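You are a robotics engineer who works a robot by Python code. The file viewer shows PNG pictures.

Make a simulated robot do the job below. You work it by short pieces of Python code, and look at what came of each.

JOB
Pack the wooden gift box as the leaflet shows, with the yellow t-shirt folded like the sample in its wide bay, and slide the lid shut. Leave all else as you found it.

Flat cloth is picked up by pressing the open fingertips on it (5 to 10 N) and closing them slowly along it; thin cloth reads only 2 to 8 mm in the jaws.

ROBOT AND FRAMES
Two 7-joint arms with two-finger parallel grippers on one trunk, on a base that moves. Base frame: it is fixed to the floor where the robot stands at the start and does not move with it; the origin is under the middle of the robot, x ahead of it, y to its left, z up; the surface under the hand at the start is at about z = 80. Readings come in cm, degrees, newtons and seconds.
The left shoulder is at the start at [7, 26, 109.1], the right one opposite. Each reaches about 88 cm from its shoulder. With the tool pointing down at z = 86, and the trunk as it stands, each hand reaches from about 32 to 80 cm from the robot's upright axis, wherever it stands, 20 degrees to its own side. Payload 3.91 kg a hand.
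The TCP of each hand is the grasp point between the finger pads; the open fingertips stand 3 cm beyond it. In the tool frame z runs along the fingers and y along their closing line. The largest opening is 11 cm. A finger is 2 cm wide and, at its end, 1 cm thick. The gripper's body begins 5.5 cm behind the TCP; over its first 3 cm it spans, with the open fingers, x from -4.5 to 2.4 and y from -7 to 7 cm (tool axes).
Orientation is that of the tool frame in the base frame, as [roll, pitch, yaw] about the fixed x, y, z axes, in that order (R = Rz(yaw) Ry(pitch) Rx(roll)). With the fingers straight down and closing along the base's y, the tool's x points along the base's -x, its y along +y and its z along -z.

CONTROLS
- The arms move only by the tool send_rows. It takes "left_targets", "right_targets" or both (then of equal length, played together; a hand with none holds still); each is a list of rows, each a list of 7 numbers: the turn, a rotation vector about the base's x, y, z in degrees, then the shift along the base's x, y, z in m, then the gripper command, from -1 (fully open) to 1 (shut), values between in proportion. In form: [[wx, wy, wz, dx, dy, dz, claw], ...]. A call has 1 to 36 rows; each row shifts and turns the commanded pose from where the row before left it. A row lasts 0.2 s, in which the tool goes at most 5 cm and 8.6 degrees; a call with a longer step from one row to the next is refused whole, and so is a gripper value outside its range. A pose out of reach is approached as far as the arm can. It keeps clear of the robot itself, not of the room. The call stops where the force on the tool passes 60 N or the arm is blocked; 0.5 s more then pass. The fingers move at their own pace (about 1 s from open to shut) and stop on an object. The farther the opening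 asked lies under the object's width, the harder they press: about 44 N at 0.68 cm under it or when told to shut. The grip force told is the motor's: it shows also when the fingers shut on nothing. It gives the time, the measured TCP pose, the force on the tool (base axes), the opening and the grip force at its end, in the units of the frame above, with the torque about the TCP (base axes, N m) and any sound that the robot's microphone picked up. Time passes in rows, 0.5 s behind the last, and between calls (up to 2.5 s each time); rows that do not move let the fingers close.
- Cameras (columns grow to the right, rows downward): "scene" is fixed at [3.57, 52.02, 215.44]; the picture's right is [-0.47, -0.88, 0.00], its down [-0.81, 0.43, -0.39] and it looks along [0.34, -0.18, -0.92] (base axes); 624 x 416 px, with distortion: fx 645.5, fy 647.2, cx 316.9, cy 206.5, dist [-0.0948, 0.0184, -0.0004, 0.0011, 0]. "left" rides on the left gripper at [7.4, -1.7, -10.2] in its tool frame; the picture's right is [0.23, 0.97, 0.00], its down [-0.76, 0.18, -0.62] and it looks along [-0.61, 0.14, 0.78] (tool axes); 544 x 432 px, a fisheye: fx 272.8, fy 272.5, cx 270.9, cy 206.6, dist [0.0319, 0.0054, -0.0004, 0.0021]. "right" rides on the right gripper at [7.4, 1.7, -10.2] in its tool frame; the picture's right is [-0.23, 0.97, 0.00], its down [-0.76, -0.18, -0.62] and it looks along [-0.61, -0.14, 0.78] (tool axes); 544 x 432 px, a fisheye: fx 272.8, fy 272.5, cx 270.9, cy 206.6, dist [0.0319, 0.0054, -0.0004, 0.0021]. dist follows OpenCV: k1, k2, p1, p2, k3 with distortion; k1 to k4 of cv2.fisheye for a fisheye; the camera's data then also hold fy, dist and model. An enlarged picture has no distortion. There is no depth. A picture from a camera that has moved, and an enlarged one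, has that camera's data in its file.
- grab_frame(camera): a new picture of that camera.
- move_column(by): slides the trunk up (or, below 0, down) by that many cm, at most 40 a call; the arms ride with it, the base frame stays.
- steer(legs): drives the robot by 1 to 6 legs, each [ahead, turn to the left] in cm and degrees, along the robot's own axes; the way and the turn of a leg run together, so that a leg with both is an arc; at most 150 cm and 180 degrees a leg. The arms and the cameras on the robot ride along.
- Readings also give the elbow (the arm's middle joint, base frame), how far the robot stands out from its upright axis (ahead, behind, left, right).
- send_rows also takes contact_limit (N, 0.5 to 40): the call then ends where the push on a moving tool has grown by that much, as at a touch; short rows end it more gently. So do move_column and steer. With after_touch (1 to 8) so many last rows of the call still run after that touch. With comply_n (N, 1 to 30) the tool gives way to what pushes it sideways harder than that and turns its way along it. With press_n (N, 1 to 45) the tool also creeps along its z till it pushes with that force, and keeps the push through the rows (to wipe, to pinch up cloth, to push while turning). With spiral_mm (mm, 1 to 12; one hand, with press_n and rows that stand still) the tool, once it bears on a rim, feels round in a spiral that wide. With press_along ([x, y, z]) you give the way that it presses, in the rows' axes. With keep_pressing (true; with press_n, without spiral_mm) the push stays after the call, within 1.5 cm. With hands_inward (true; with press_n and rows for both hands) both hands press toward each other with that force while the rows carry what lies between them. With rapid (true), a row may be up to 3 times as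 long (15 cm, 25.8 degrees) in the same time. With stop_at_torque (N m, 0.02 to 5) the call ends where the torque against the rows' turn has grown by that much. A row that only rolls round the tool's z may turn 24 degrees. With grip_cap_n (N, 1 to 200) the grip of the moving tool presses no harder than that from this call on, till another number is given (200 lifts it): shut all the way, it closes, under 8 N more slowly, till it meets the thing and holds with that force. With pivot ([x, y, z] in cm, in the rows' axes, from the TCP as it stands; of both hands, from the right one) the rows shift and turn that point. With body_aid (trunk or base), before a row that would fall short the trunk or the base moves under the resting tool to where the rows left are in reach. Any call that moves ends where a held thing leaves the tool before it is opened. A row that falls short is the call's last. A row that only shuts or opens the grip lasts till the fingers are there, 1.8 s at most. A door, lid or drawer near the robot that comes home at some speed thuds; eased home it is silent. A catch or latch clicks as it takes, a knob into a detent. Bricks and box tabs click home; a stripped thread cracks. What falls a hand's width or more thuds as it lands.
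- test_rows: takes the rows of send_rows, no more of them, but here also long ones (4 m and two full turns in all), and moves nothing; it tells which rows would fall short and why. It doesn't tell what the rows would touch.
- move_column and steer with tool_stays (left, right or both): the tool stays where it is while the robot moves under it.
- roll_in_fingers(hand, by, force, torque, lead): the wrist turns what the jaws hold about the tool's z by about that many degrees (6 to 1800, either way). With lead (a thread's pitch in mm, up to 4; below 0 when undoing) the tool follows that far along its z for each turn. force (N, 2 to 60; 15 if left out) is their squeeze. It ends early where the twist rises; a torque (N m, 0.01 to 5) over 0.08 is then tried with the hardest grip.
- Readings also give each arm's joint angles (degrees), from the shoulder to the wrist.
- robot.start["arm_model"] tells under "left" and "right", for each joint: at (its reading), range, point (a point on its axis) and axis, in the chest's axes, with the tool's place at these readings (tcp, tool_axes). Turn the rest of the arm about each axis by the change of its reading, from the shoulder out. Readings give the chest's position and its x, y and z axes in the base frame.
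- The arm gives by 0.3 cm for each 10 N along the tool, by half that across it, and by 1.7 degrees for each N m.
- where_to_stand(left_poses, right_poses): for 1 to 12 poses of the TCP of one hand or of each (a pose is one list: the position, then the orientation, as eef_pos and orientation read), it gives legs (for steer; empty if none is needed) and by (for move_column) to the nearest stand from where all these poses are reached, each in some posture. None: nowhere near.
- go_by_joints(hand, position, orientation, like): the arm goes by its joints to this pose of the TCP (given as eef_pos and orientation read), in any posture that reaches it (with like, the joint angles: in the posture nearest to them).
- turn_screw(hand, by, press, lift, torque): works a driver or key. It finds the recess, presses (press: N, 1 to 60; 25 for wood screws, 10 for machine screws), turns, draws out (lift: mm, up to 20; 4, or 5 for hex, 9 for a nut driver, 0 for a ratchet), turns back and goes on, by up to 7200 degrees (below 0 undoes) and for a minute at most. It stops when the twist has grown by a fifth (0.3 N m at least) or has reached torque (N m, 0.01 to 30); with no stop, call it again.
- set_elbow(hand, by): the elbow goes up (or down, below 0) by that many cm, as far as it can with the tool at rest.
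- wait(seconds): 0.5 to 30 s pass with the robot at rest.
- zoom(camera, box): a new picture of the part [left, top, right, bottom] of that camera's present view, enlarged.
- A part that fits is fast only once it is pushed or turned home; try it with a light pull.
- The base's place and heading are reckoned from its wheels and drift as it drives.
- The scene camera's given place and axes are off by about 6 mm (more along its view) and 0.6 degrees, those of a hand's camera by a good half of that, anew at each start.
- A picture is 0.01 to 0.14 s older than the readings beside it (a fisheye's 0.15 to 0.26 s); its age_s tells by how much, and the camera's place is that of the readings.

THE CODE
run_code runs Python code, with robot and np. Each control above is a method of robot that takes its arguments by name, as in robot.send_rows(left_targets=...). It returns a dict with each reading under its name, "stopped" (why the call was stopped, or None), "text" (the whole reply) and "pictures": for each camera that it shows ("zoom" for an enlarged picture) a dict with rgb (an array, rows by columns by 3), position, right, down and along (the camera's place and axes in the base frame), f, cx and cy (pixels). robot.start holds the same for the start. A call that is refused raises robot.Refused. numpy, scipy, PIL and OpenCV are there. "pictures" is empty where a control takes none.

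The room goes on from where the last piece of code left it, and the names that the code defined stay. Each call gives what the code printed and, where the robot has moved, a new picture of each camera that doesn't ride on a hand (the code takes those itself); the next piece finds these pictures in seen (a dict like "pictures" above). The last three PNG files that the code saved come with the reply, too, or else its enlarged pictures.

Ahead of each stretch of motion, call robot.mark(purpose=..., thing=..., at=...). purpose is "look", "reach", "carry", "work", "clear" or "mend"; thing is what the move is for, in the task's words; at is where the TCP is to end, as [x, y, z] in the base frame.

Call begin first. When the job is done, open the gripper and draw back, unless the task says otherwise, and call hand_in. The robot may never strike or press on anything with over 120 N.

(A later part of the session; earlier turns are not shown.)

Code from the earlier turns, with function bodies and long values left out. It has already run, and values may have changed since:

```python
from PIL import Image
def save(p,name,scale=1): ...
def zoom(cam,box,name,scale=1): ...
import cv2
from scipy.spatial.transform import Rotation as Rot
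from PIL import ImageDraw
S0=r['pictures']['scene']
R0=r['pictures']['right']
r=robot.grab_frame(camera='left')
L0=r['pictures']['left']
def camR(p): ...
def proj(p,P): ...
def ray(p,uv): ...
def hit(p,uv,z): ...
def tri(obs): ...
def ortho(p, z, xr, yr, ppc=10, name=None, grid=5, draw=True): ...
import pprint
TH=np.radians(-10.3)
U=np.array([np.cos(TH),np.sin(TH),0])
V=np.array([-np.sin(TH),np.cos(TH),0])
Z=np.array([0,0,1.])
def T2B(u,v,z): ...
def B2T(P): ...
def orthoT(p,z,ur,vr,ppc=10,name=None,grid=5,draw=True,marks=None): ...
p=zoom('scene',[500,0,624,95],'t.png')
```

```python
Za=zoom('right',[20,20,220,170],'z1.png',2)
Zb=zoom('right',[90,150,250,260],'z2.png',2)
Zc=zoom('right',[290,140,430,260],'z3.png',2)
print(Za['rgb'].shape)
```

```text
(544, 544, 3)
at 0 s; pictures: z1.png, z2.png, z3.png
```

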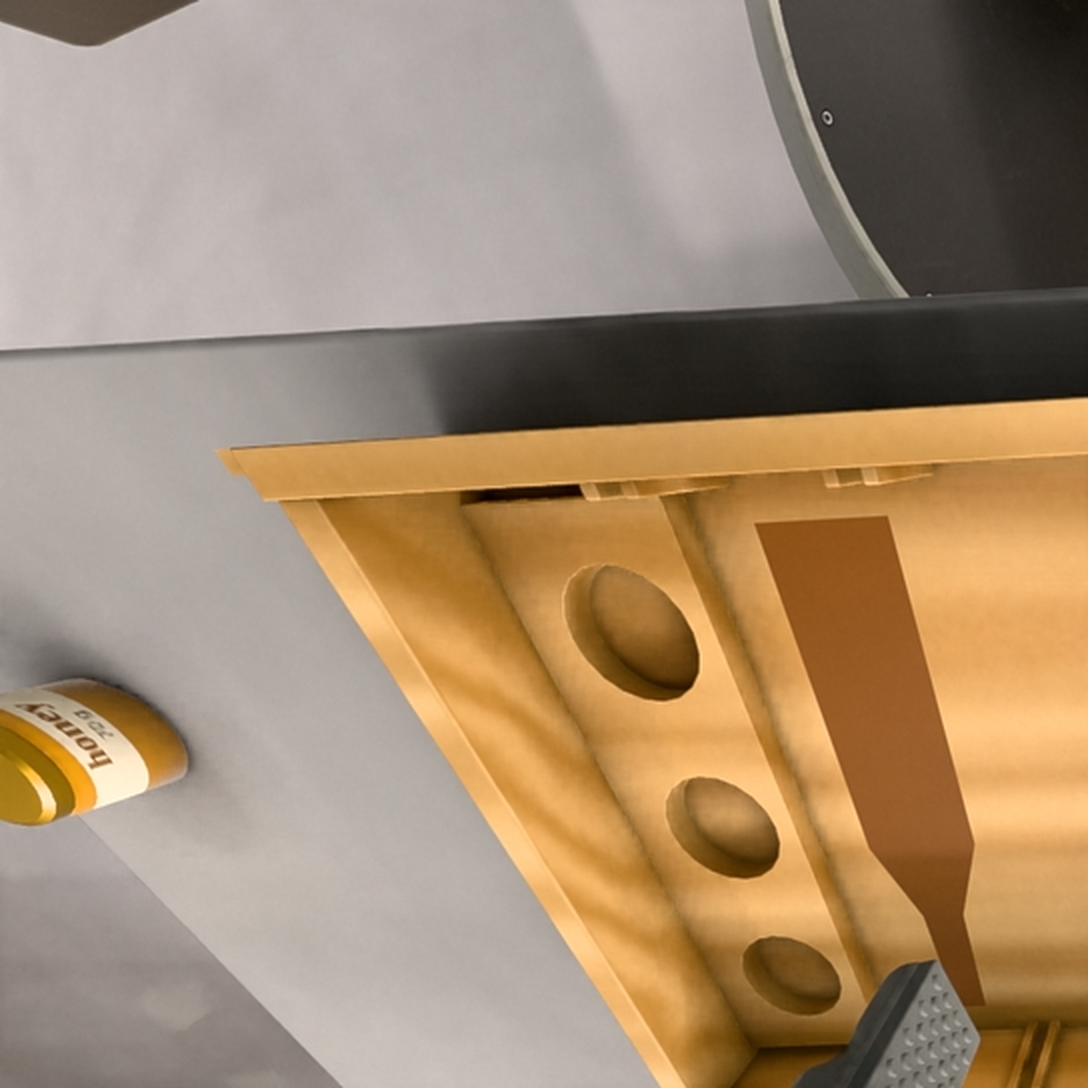

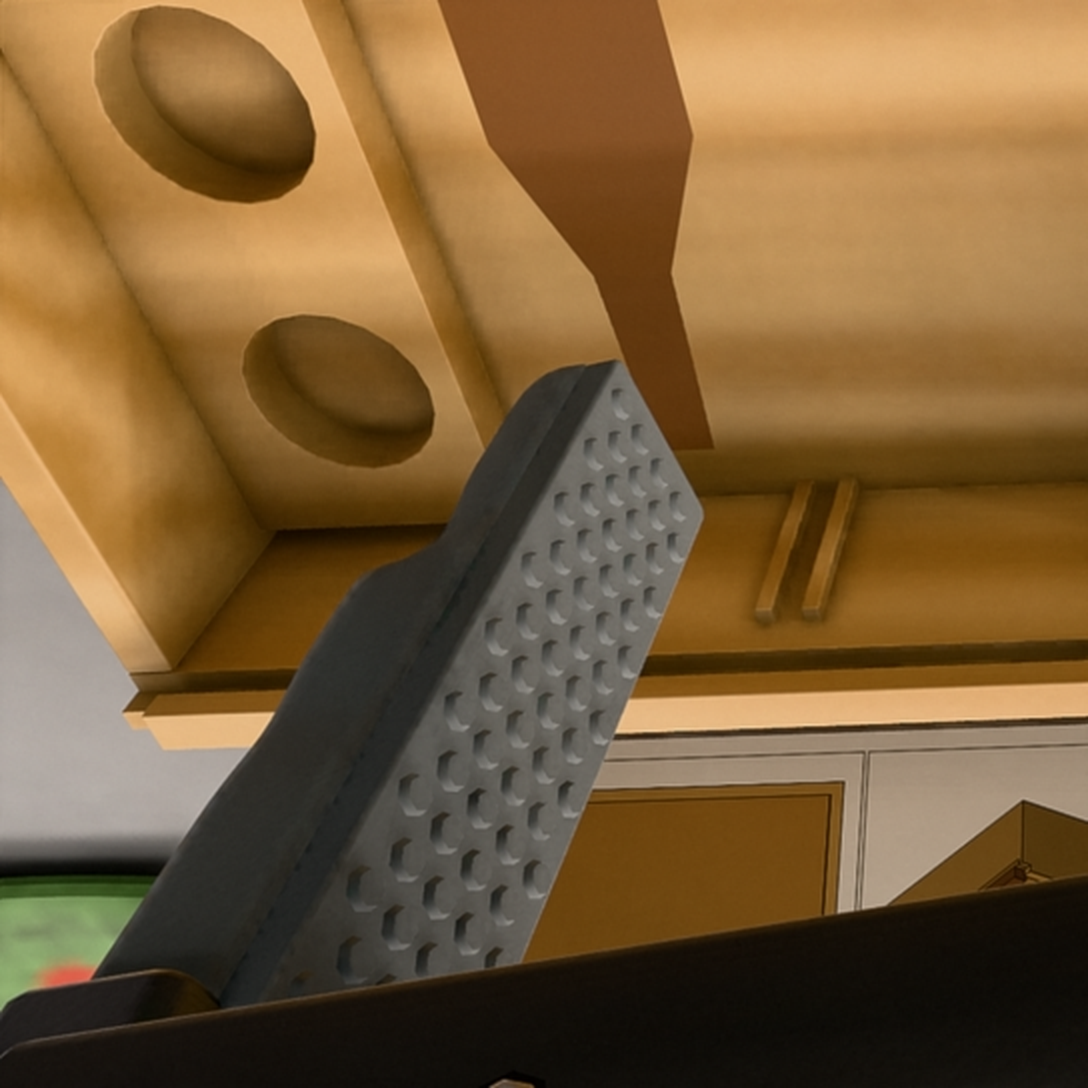

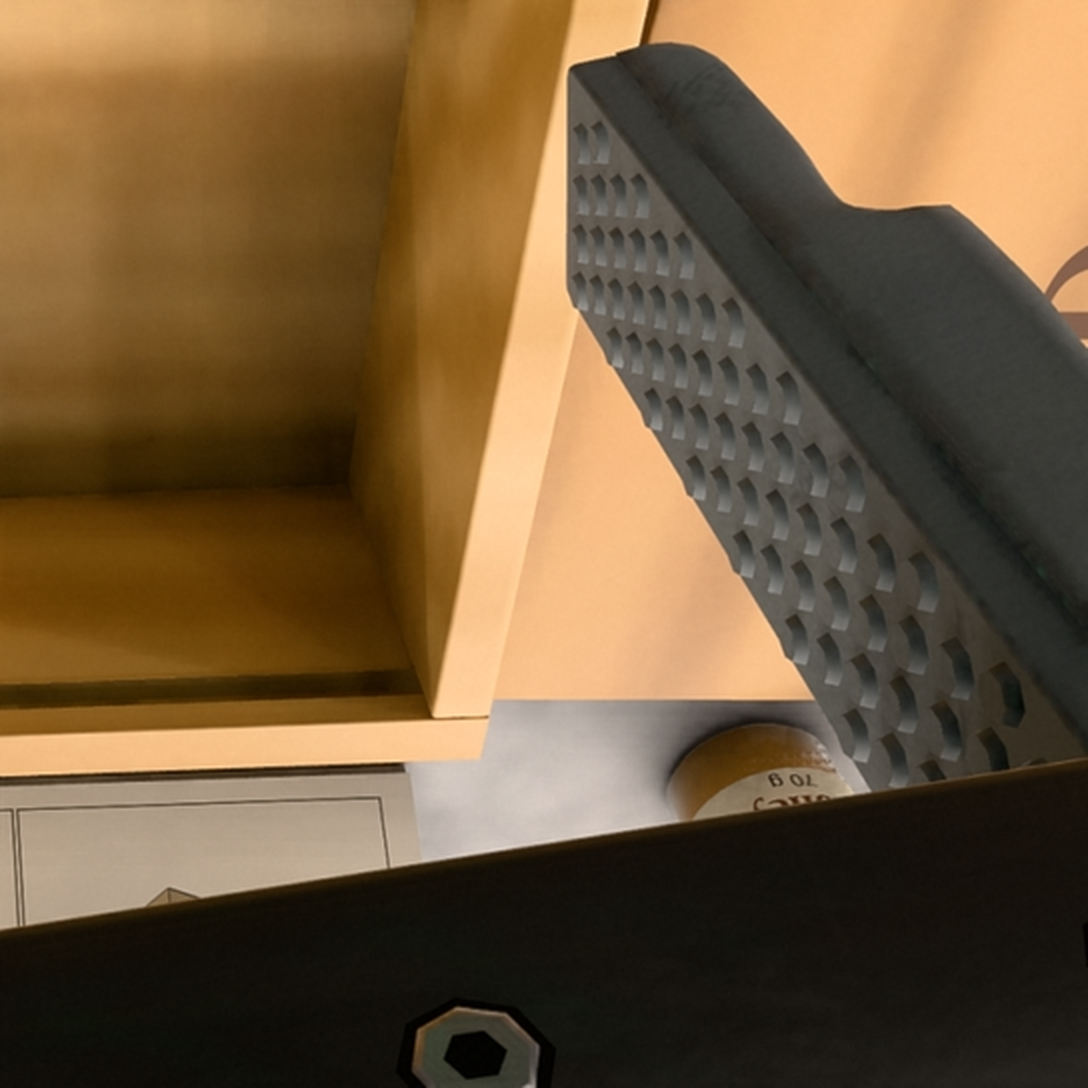

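```python
Zd=zoom('right',[320,0,420,100],'z1.png',2)
Sa=zoom('scene',[372,150,476,219],'z2.png',2)
Sb=zoom('scene',[390,245,494,314],'z3.png',2)
```

```text
at 0 s; pictures: z1.png, z2.png, z3.png
```

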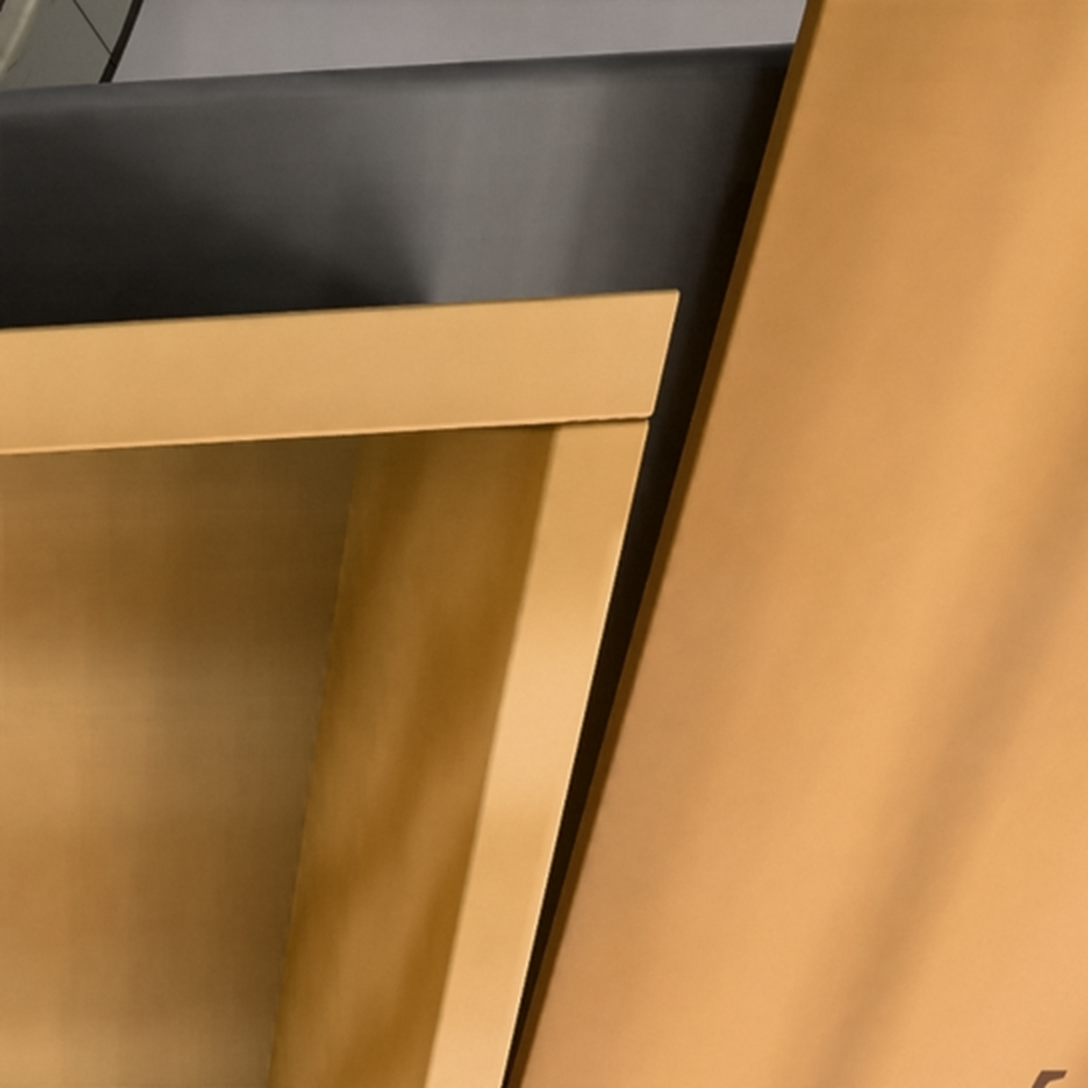

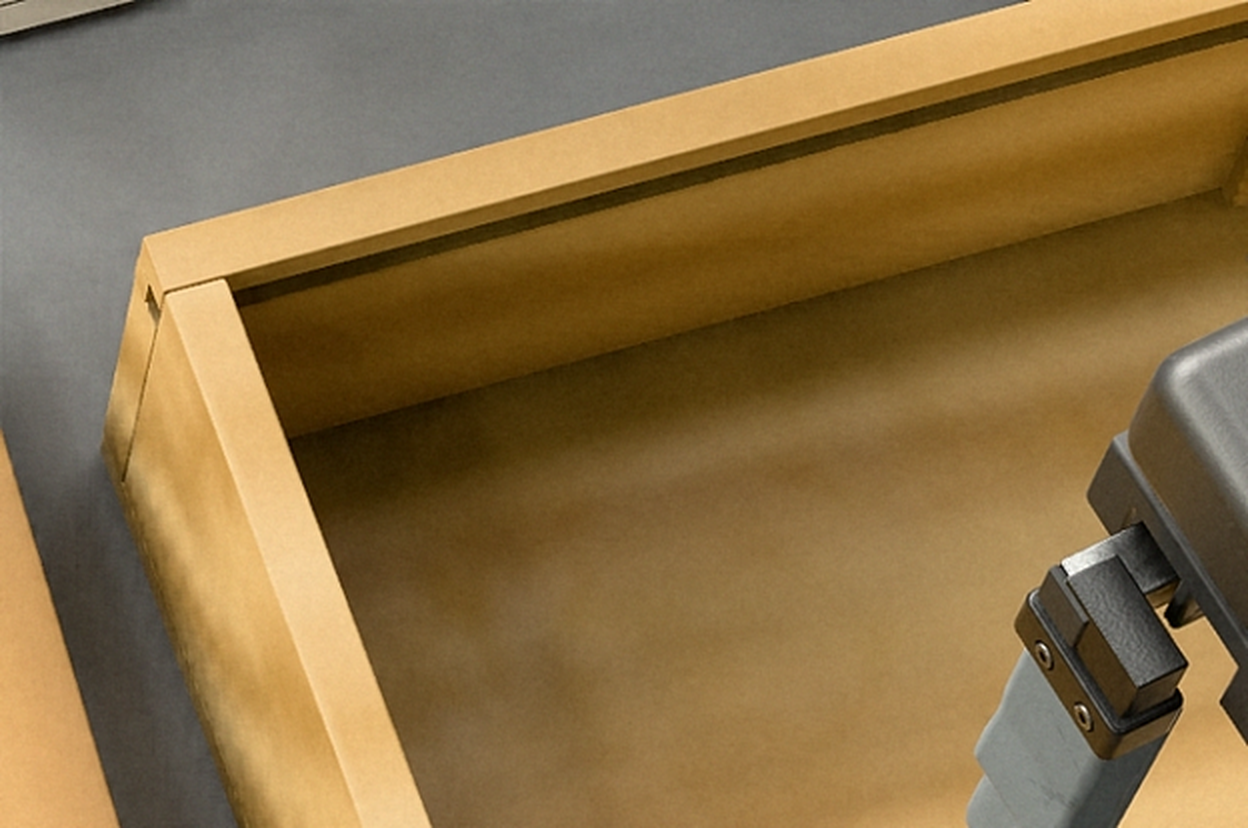

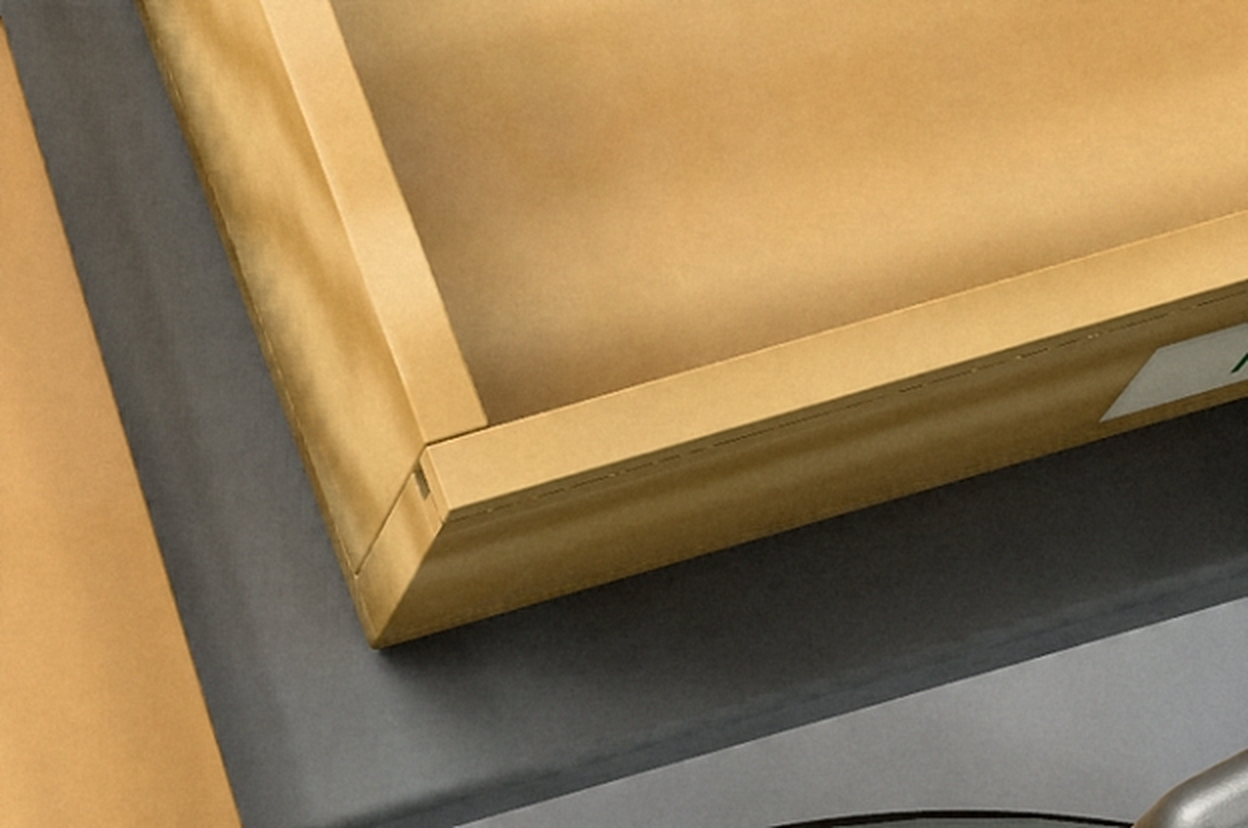

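```python
def h(uv,s=2): return ((uv[0]+0.5)/s-0.5,(uv[1]+0.5)/s-0.5)
for nm,obs in {'far-left top outer':[(Sa,h((146,238))),(Zc,h((482,759)))],
 'far-left top inner':[(Sa,h((226,279))),(Zc,h((434,717)))],
 'near-left top outer':[(Sb,h((449,510))),(Zd,h((680,290)))],
 'near-left top inner':[(Sb,h((487,425))),(Zd,h((560,423)))]}.items():
    X,res=tri(obs); print(nm,X.round(2),B2T(X).round(2),res)
Sc=zoom('scene',[340,290,444,359],'z1.png',2)
Sd=zoom('scene',[260,315,364,384],'z2.png',2)
Ze=zoom('right',[380,0,544,100],'z3.png',2)
```

```text
far-left top outer [51.21 10.31 90.76] [48.54 19.3  90.76] [0.34 0.34]
far-left top inner [49.83  9.44 90.77] [47.34 18.2  90.77] [0.35 0.35]
near-left top outer [25.17 15.59 88.82] [21.98 19.84 88.82] [0.63 0.63]
near-left top inner [26.15 14.22 88.91] [23.18 18.67 88.91] [0.64 0.64]
at 0 s; pictures: z1.png, z2.png, z3.png
```

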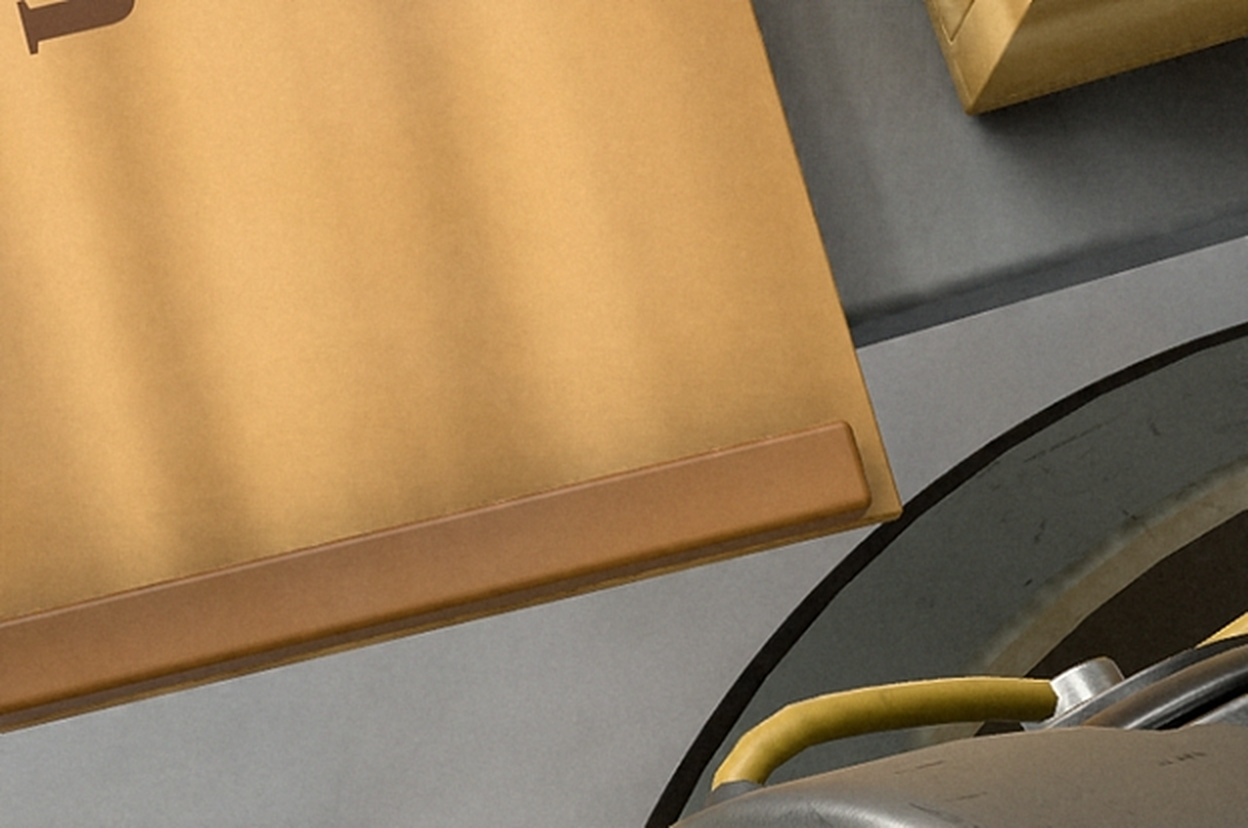

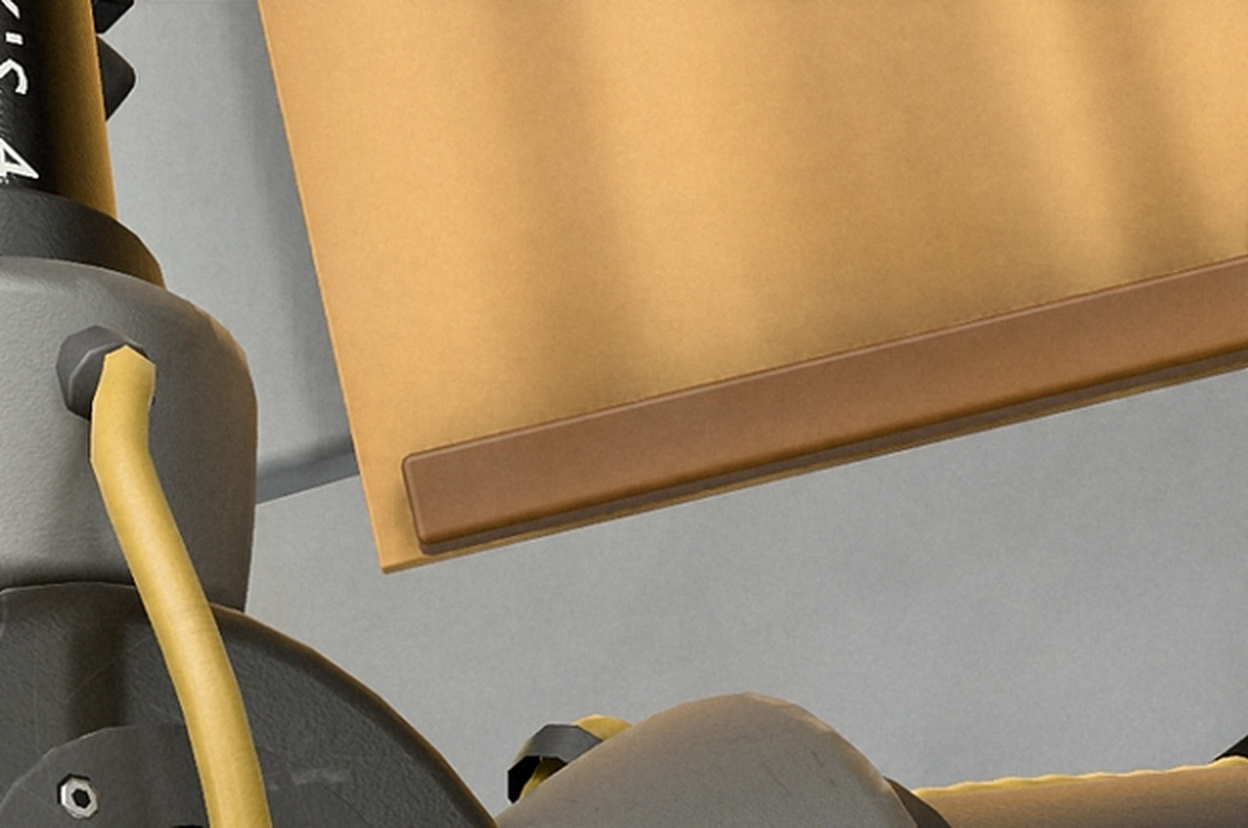

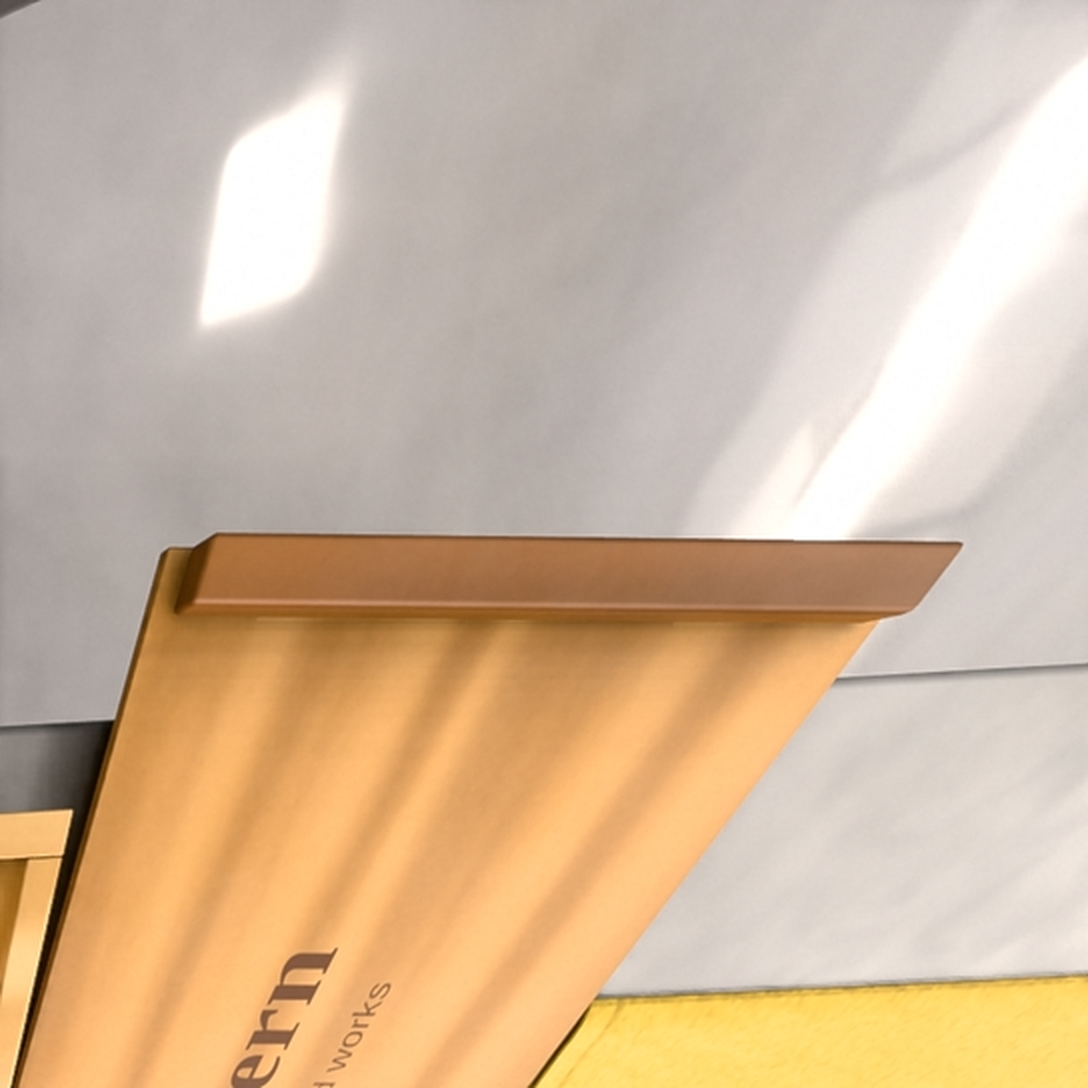

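```python
La=zoom('left',[130,40,300,200],'z1.png',2)
Lb=zoom('left',[340,110,500,250],'z2.png',2)
Lc=zoom('left',[0,10,160,240],'z3.png',2)
```

```text
at 0 s; pictures: z1.png, z2.png, z3.png
```

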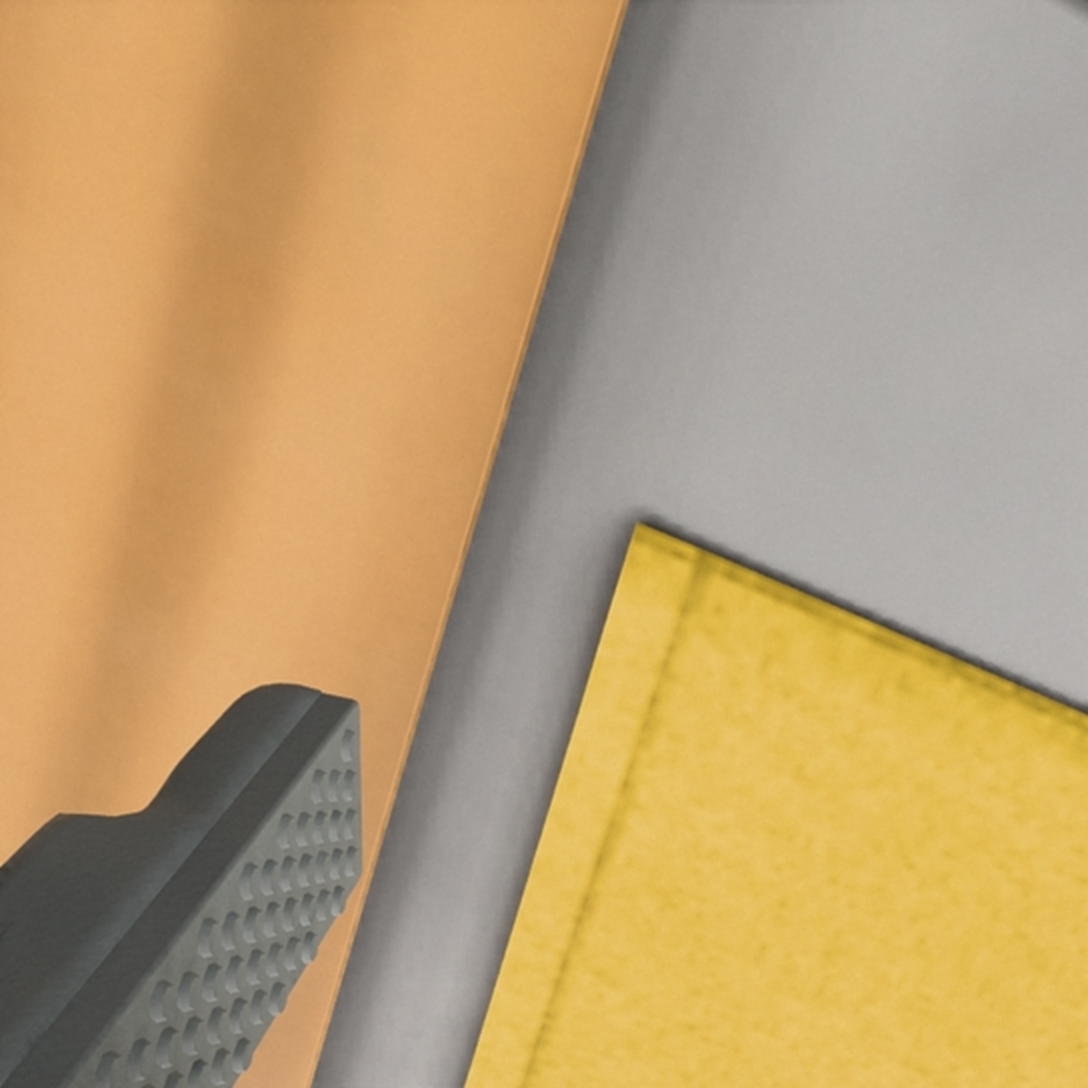

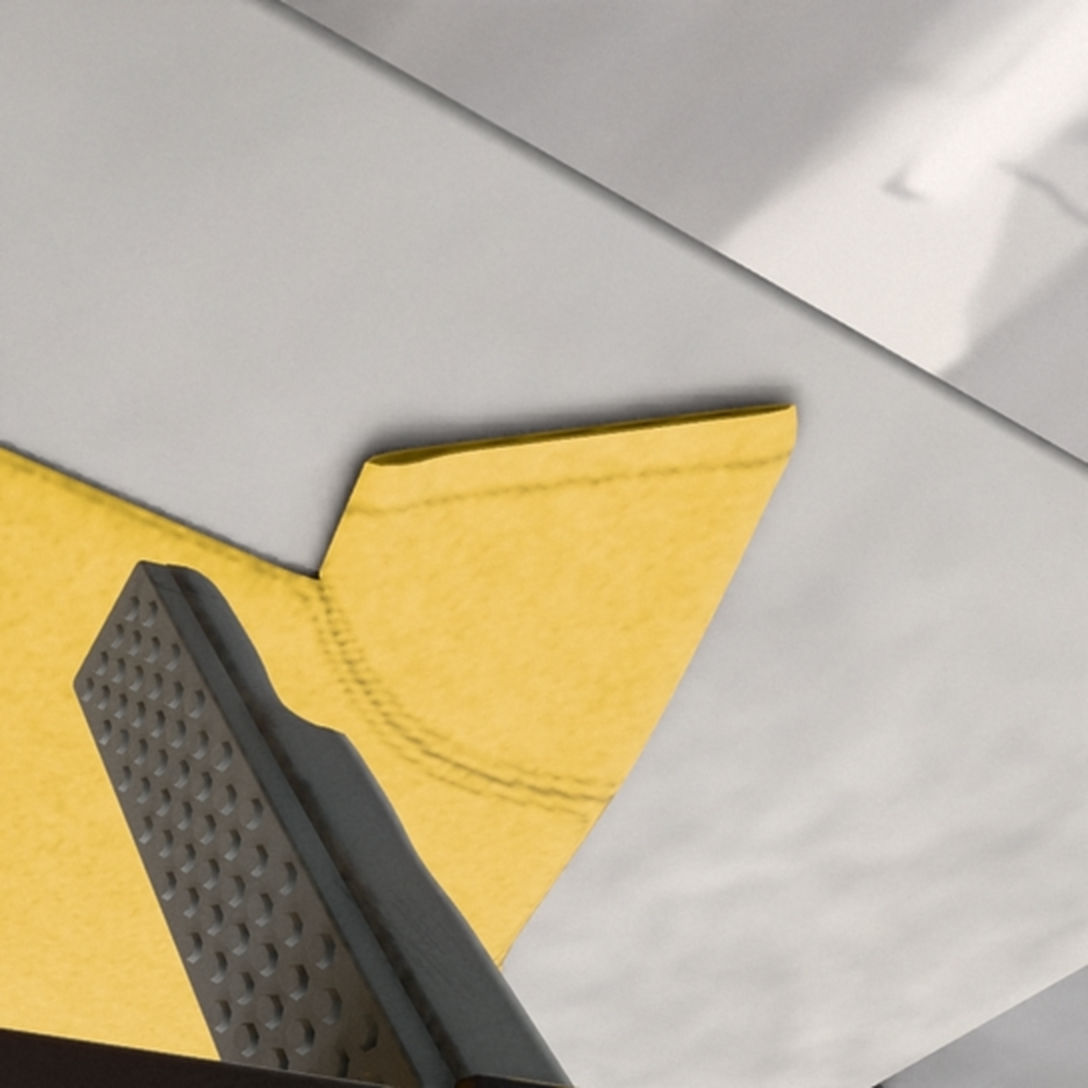

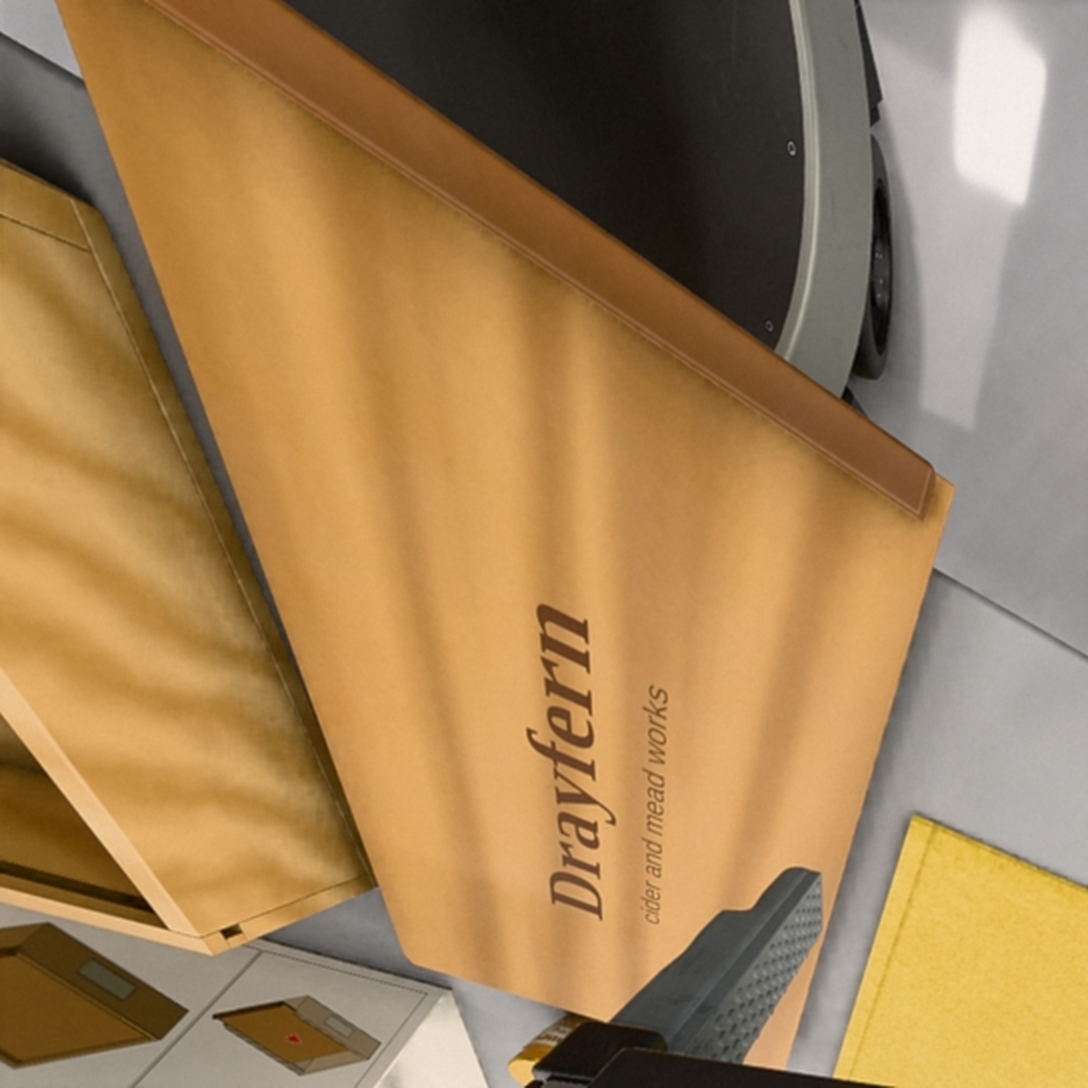

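```python
Se=zoom('scene',[65,315,185,395],'z1.png',2)
Sf=zoom('scene',[290,205,410,305],'z2.png',2)
Zf=zoom('right',[400,50,544,260],'z3.png',2)
```

```text
at 0 s; pictures: z1.png, z2.png, z3.png
```

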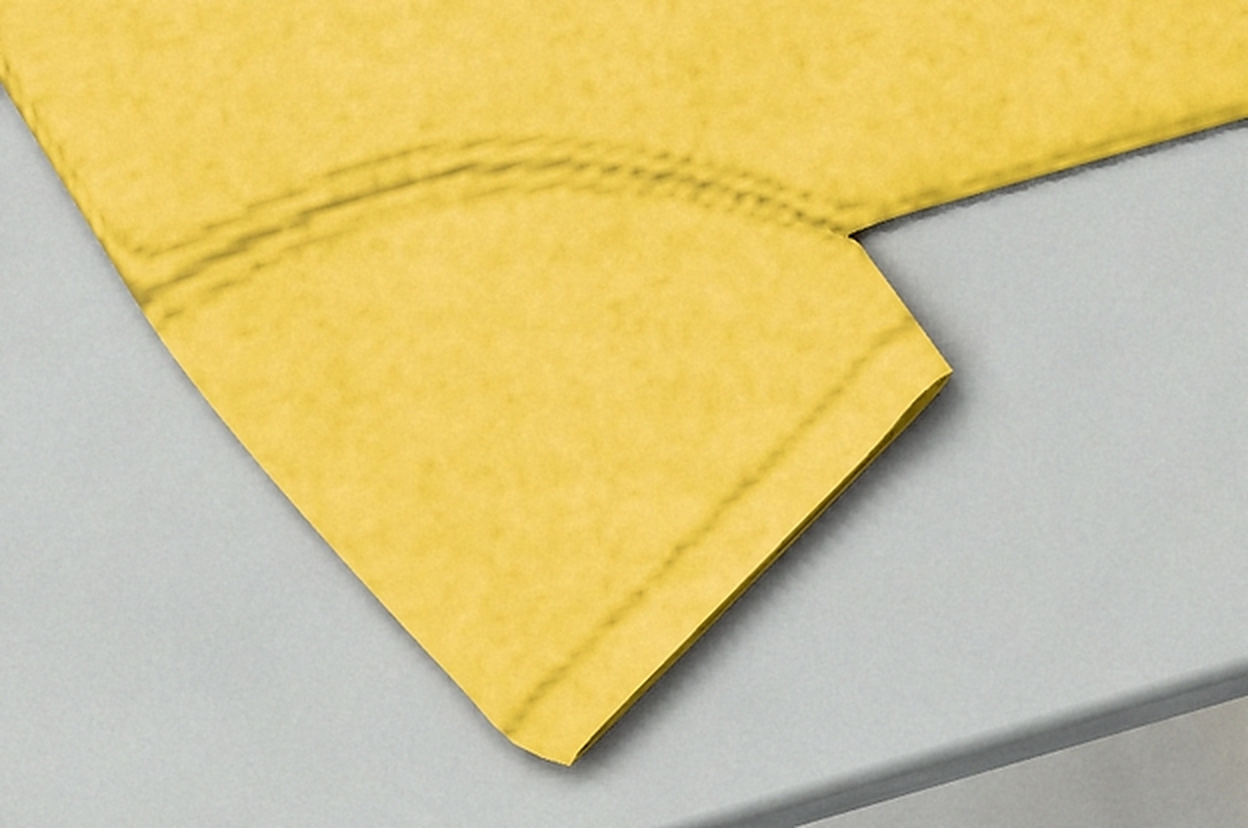

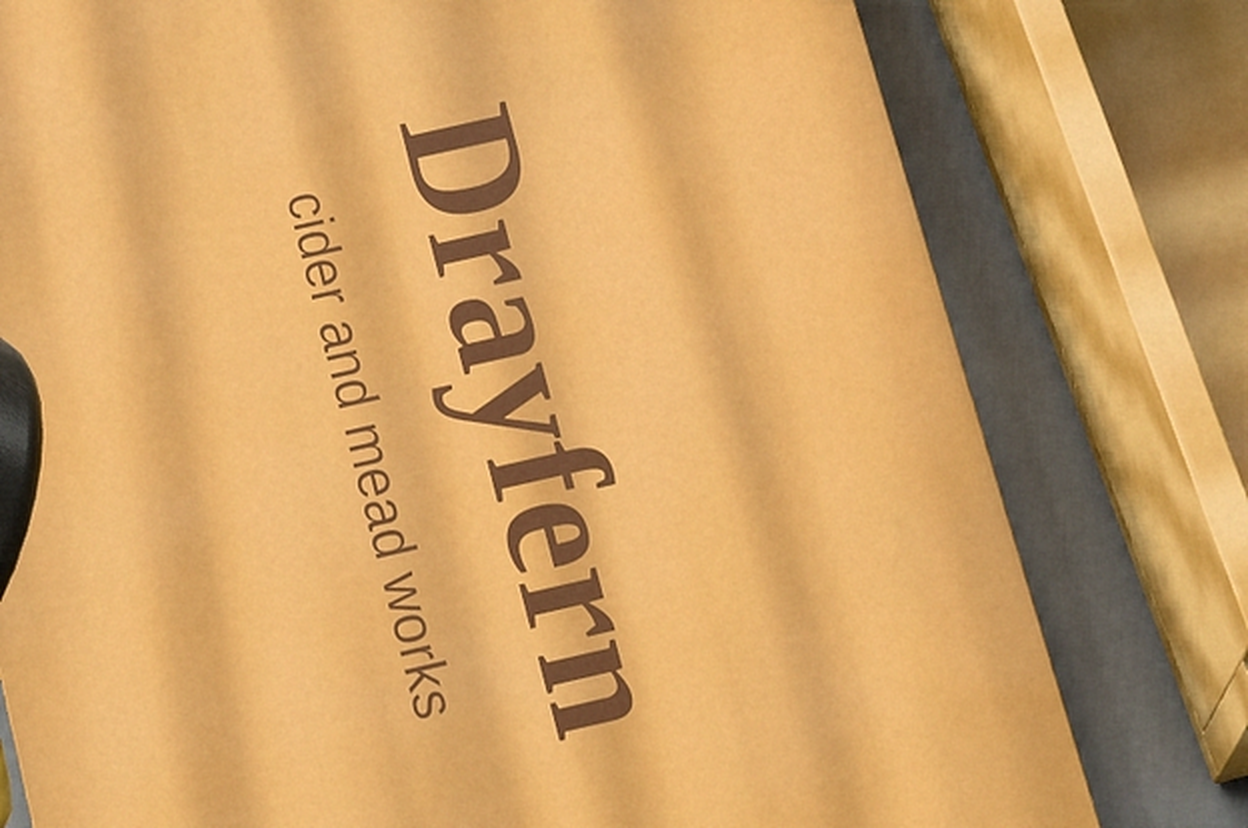

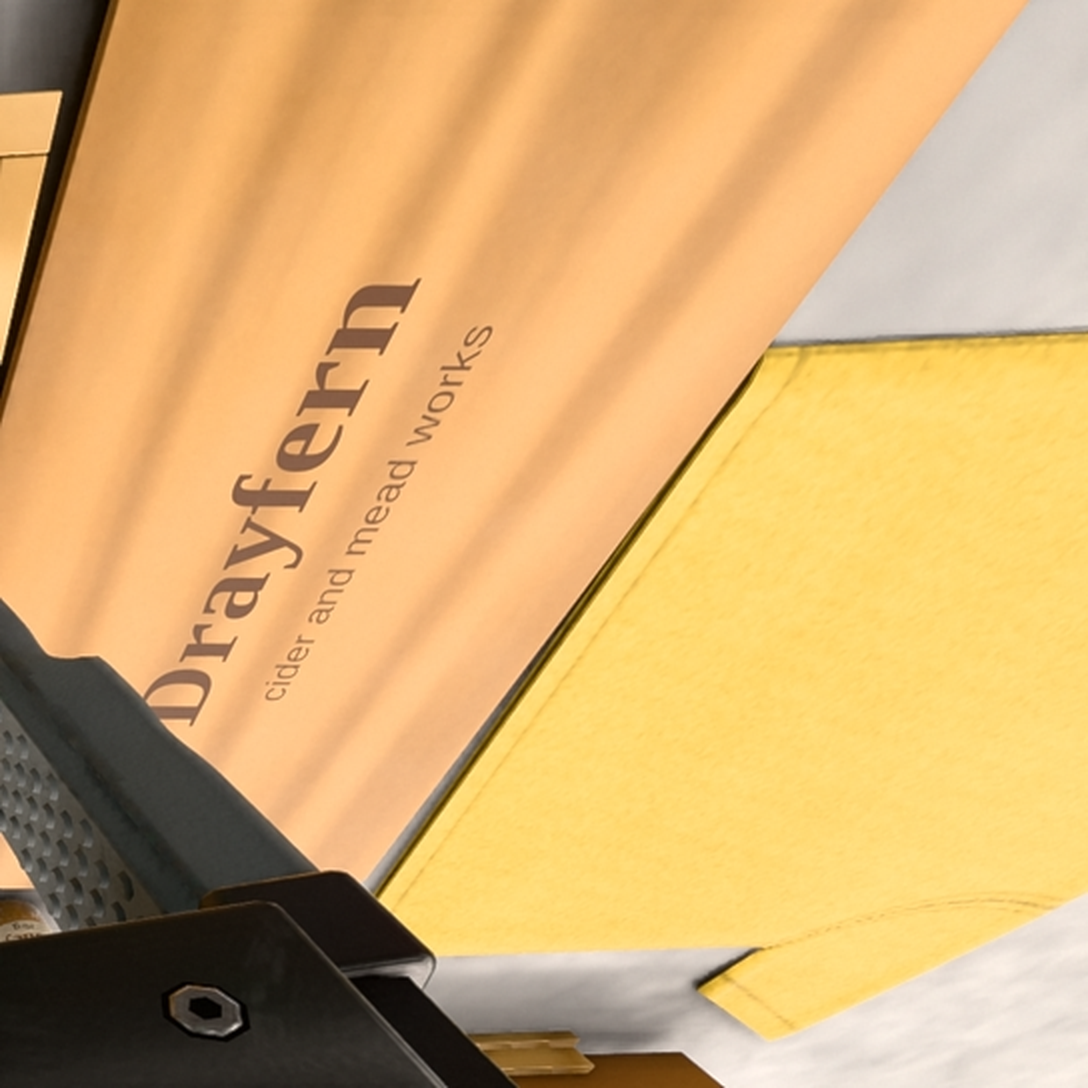

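```python
from scipy.optimize import least_squares
Sg=zoom('scene',[65,150,265,283],'z1.png',2)
Sh=zoom('scene',[495,165,599,234],'z2.png',2)
Si=zoom('scene',[490,210,594,279],'z3.png',2)
def Rof(o): return Rot.from_euler('xyz',o,degrees=True)
st0=robot.start
def toolpt(st,hand,p): return np.array(st[hand+'_eef_pos'])+Rof(st[hand+'_orientation']).apply(p)
for nm,pic,hand,uvs in [('Zb',Zb,'right',[(617,359),(703,517)]),('Zc',Zc,'right',[(568,67),(568,297)]),('La',La,'left',[(358,702),(361,875)]),('Lb',Lb,'left',[(140,561),(73,686)])]:
    for uv in uvs:
        v=ray(pic,h(uv)); Rt=Rof(st0[hand+'_orientation']); o=Rt.inv().apply(np.array(pic['position'])-np.array(st0[hand+'_eef_pos'])); vt=Rt.inv().apply(v)
        print(nm,(o+vt*(3-o[2])/vt[2]).round(2))
```

```text
Zb [ 0.75 -5.81  3.  ]
Zb [-1.26 -5.81  3.  ]
Zc [0.76 5.58 3.  ]
Zc [-1.25  5.58  3.  ]
La [ 0.73 -5.67  3.  ]
La [-1.22 -5.66  3.  ]
Lb [0.76 5.71 3.  ]
Lb [-1.22  5.72  3.  ]
at 0 s; pictures: z1.png, z2.png, z3.png
```

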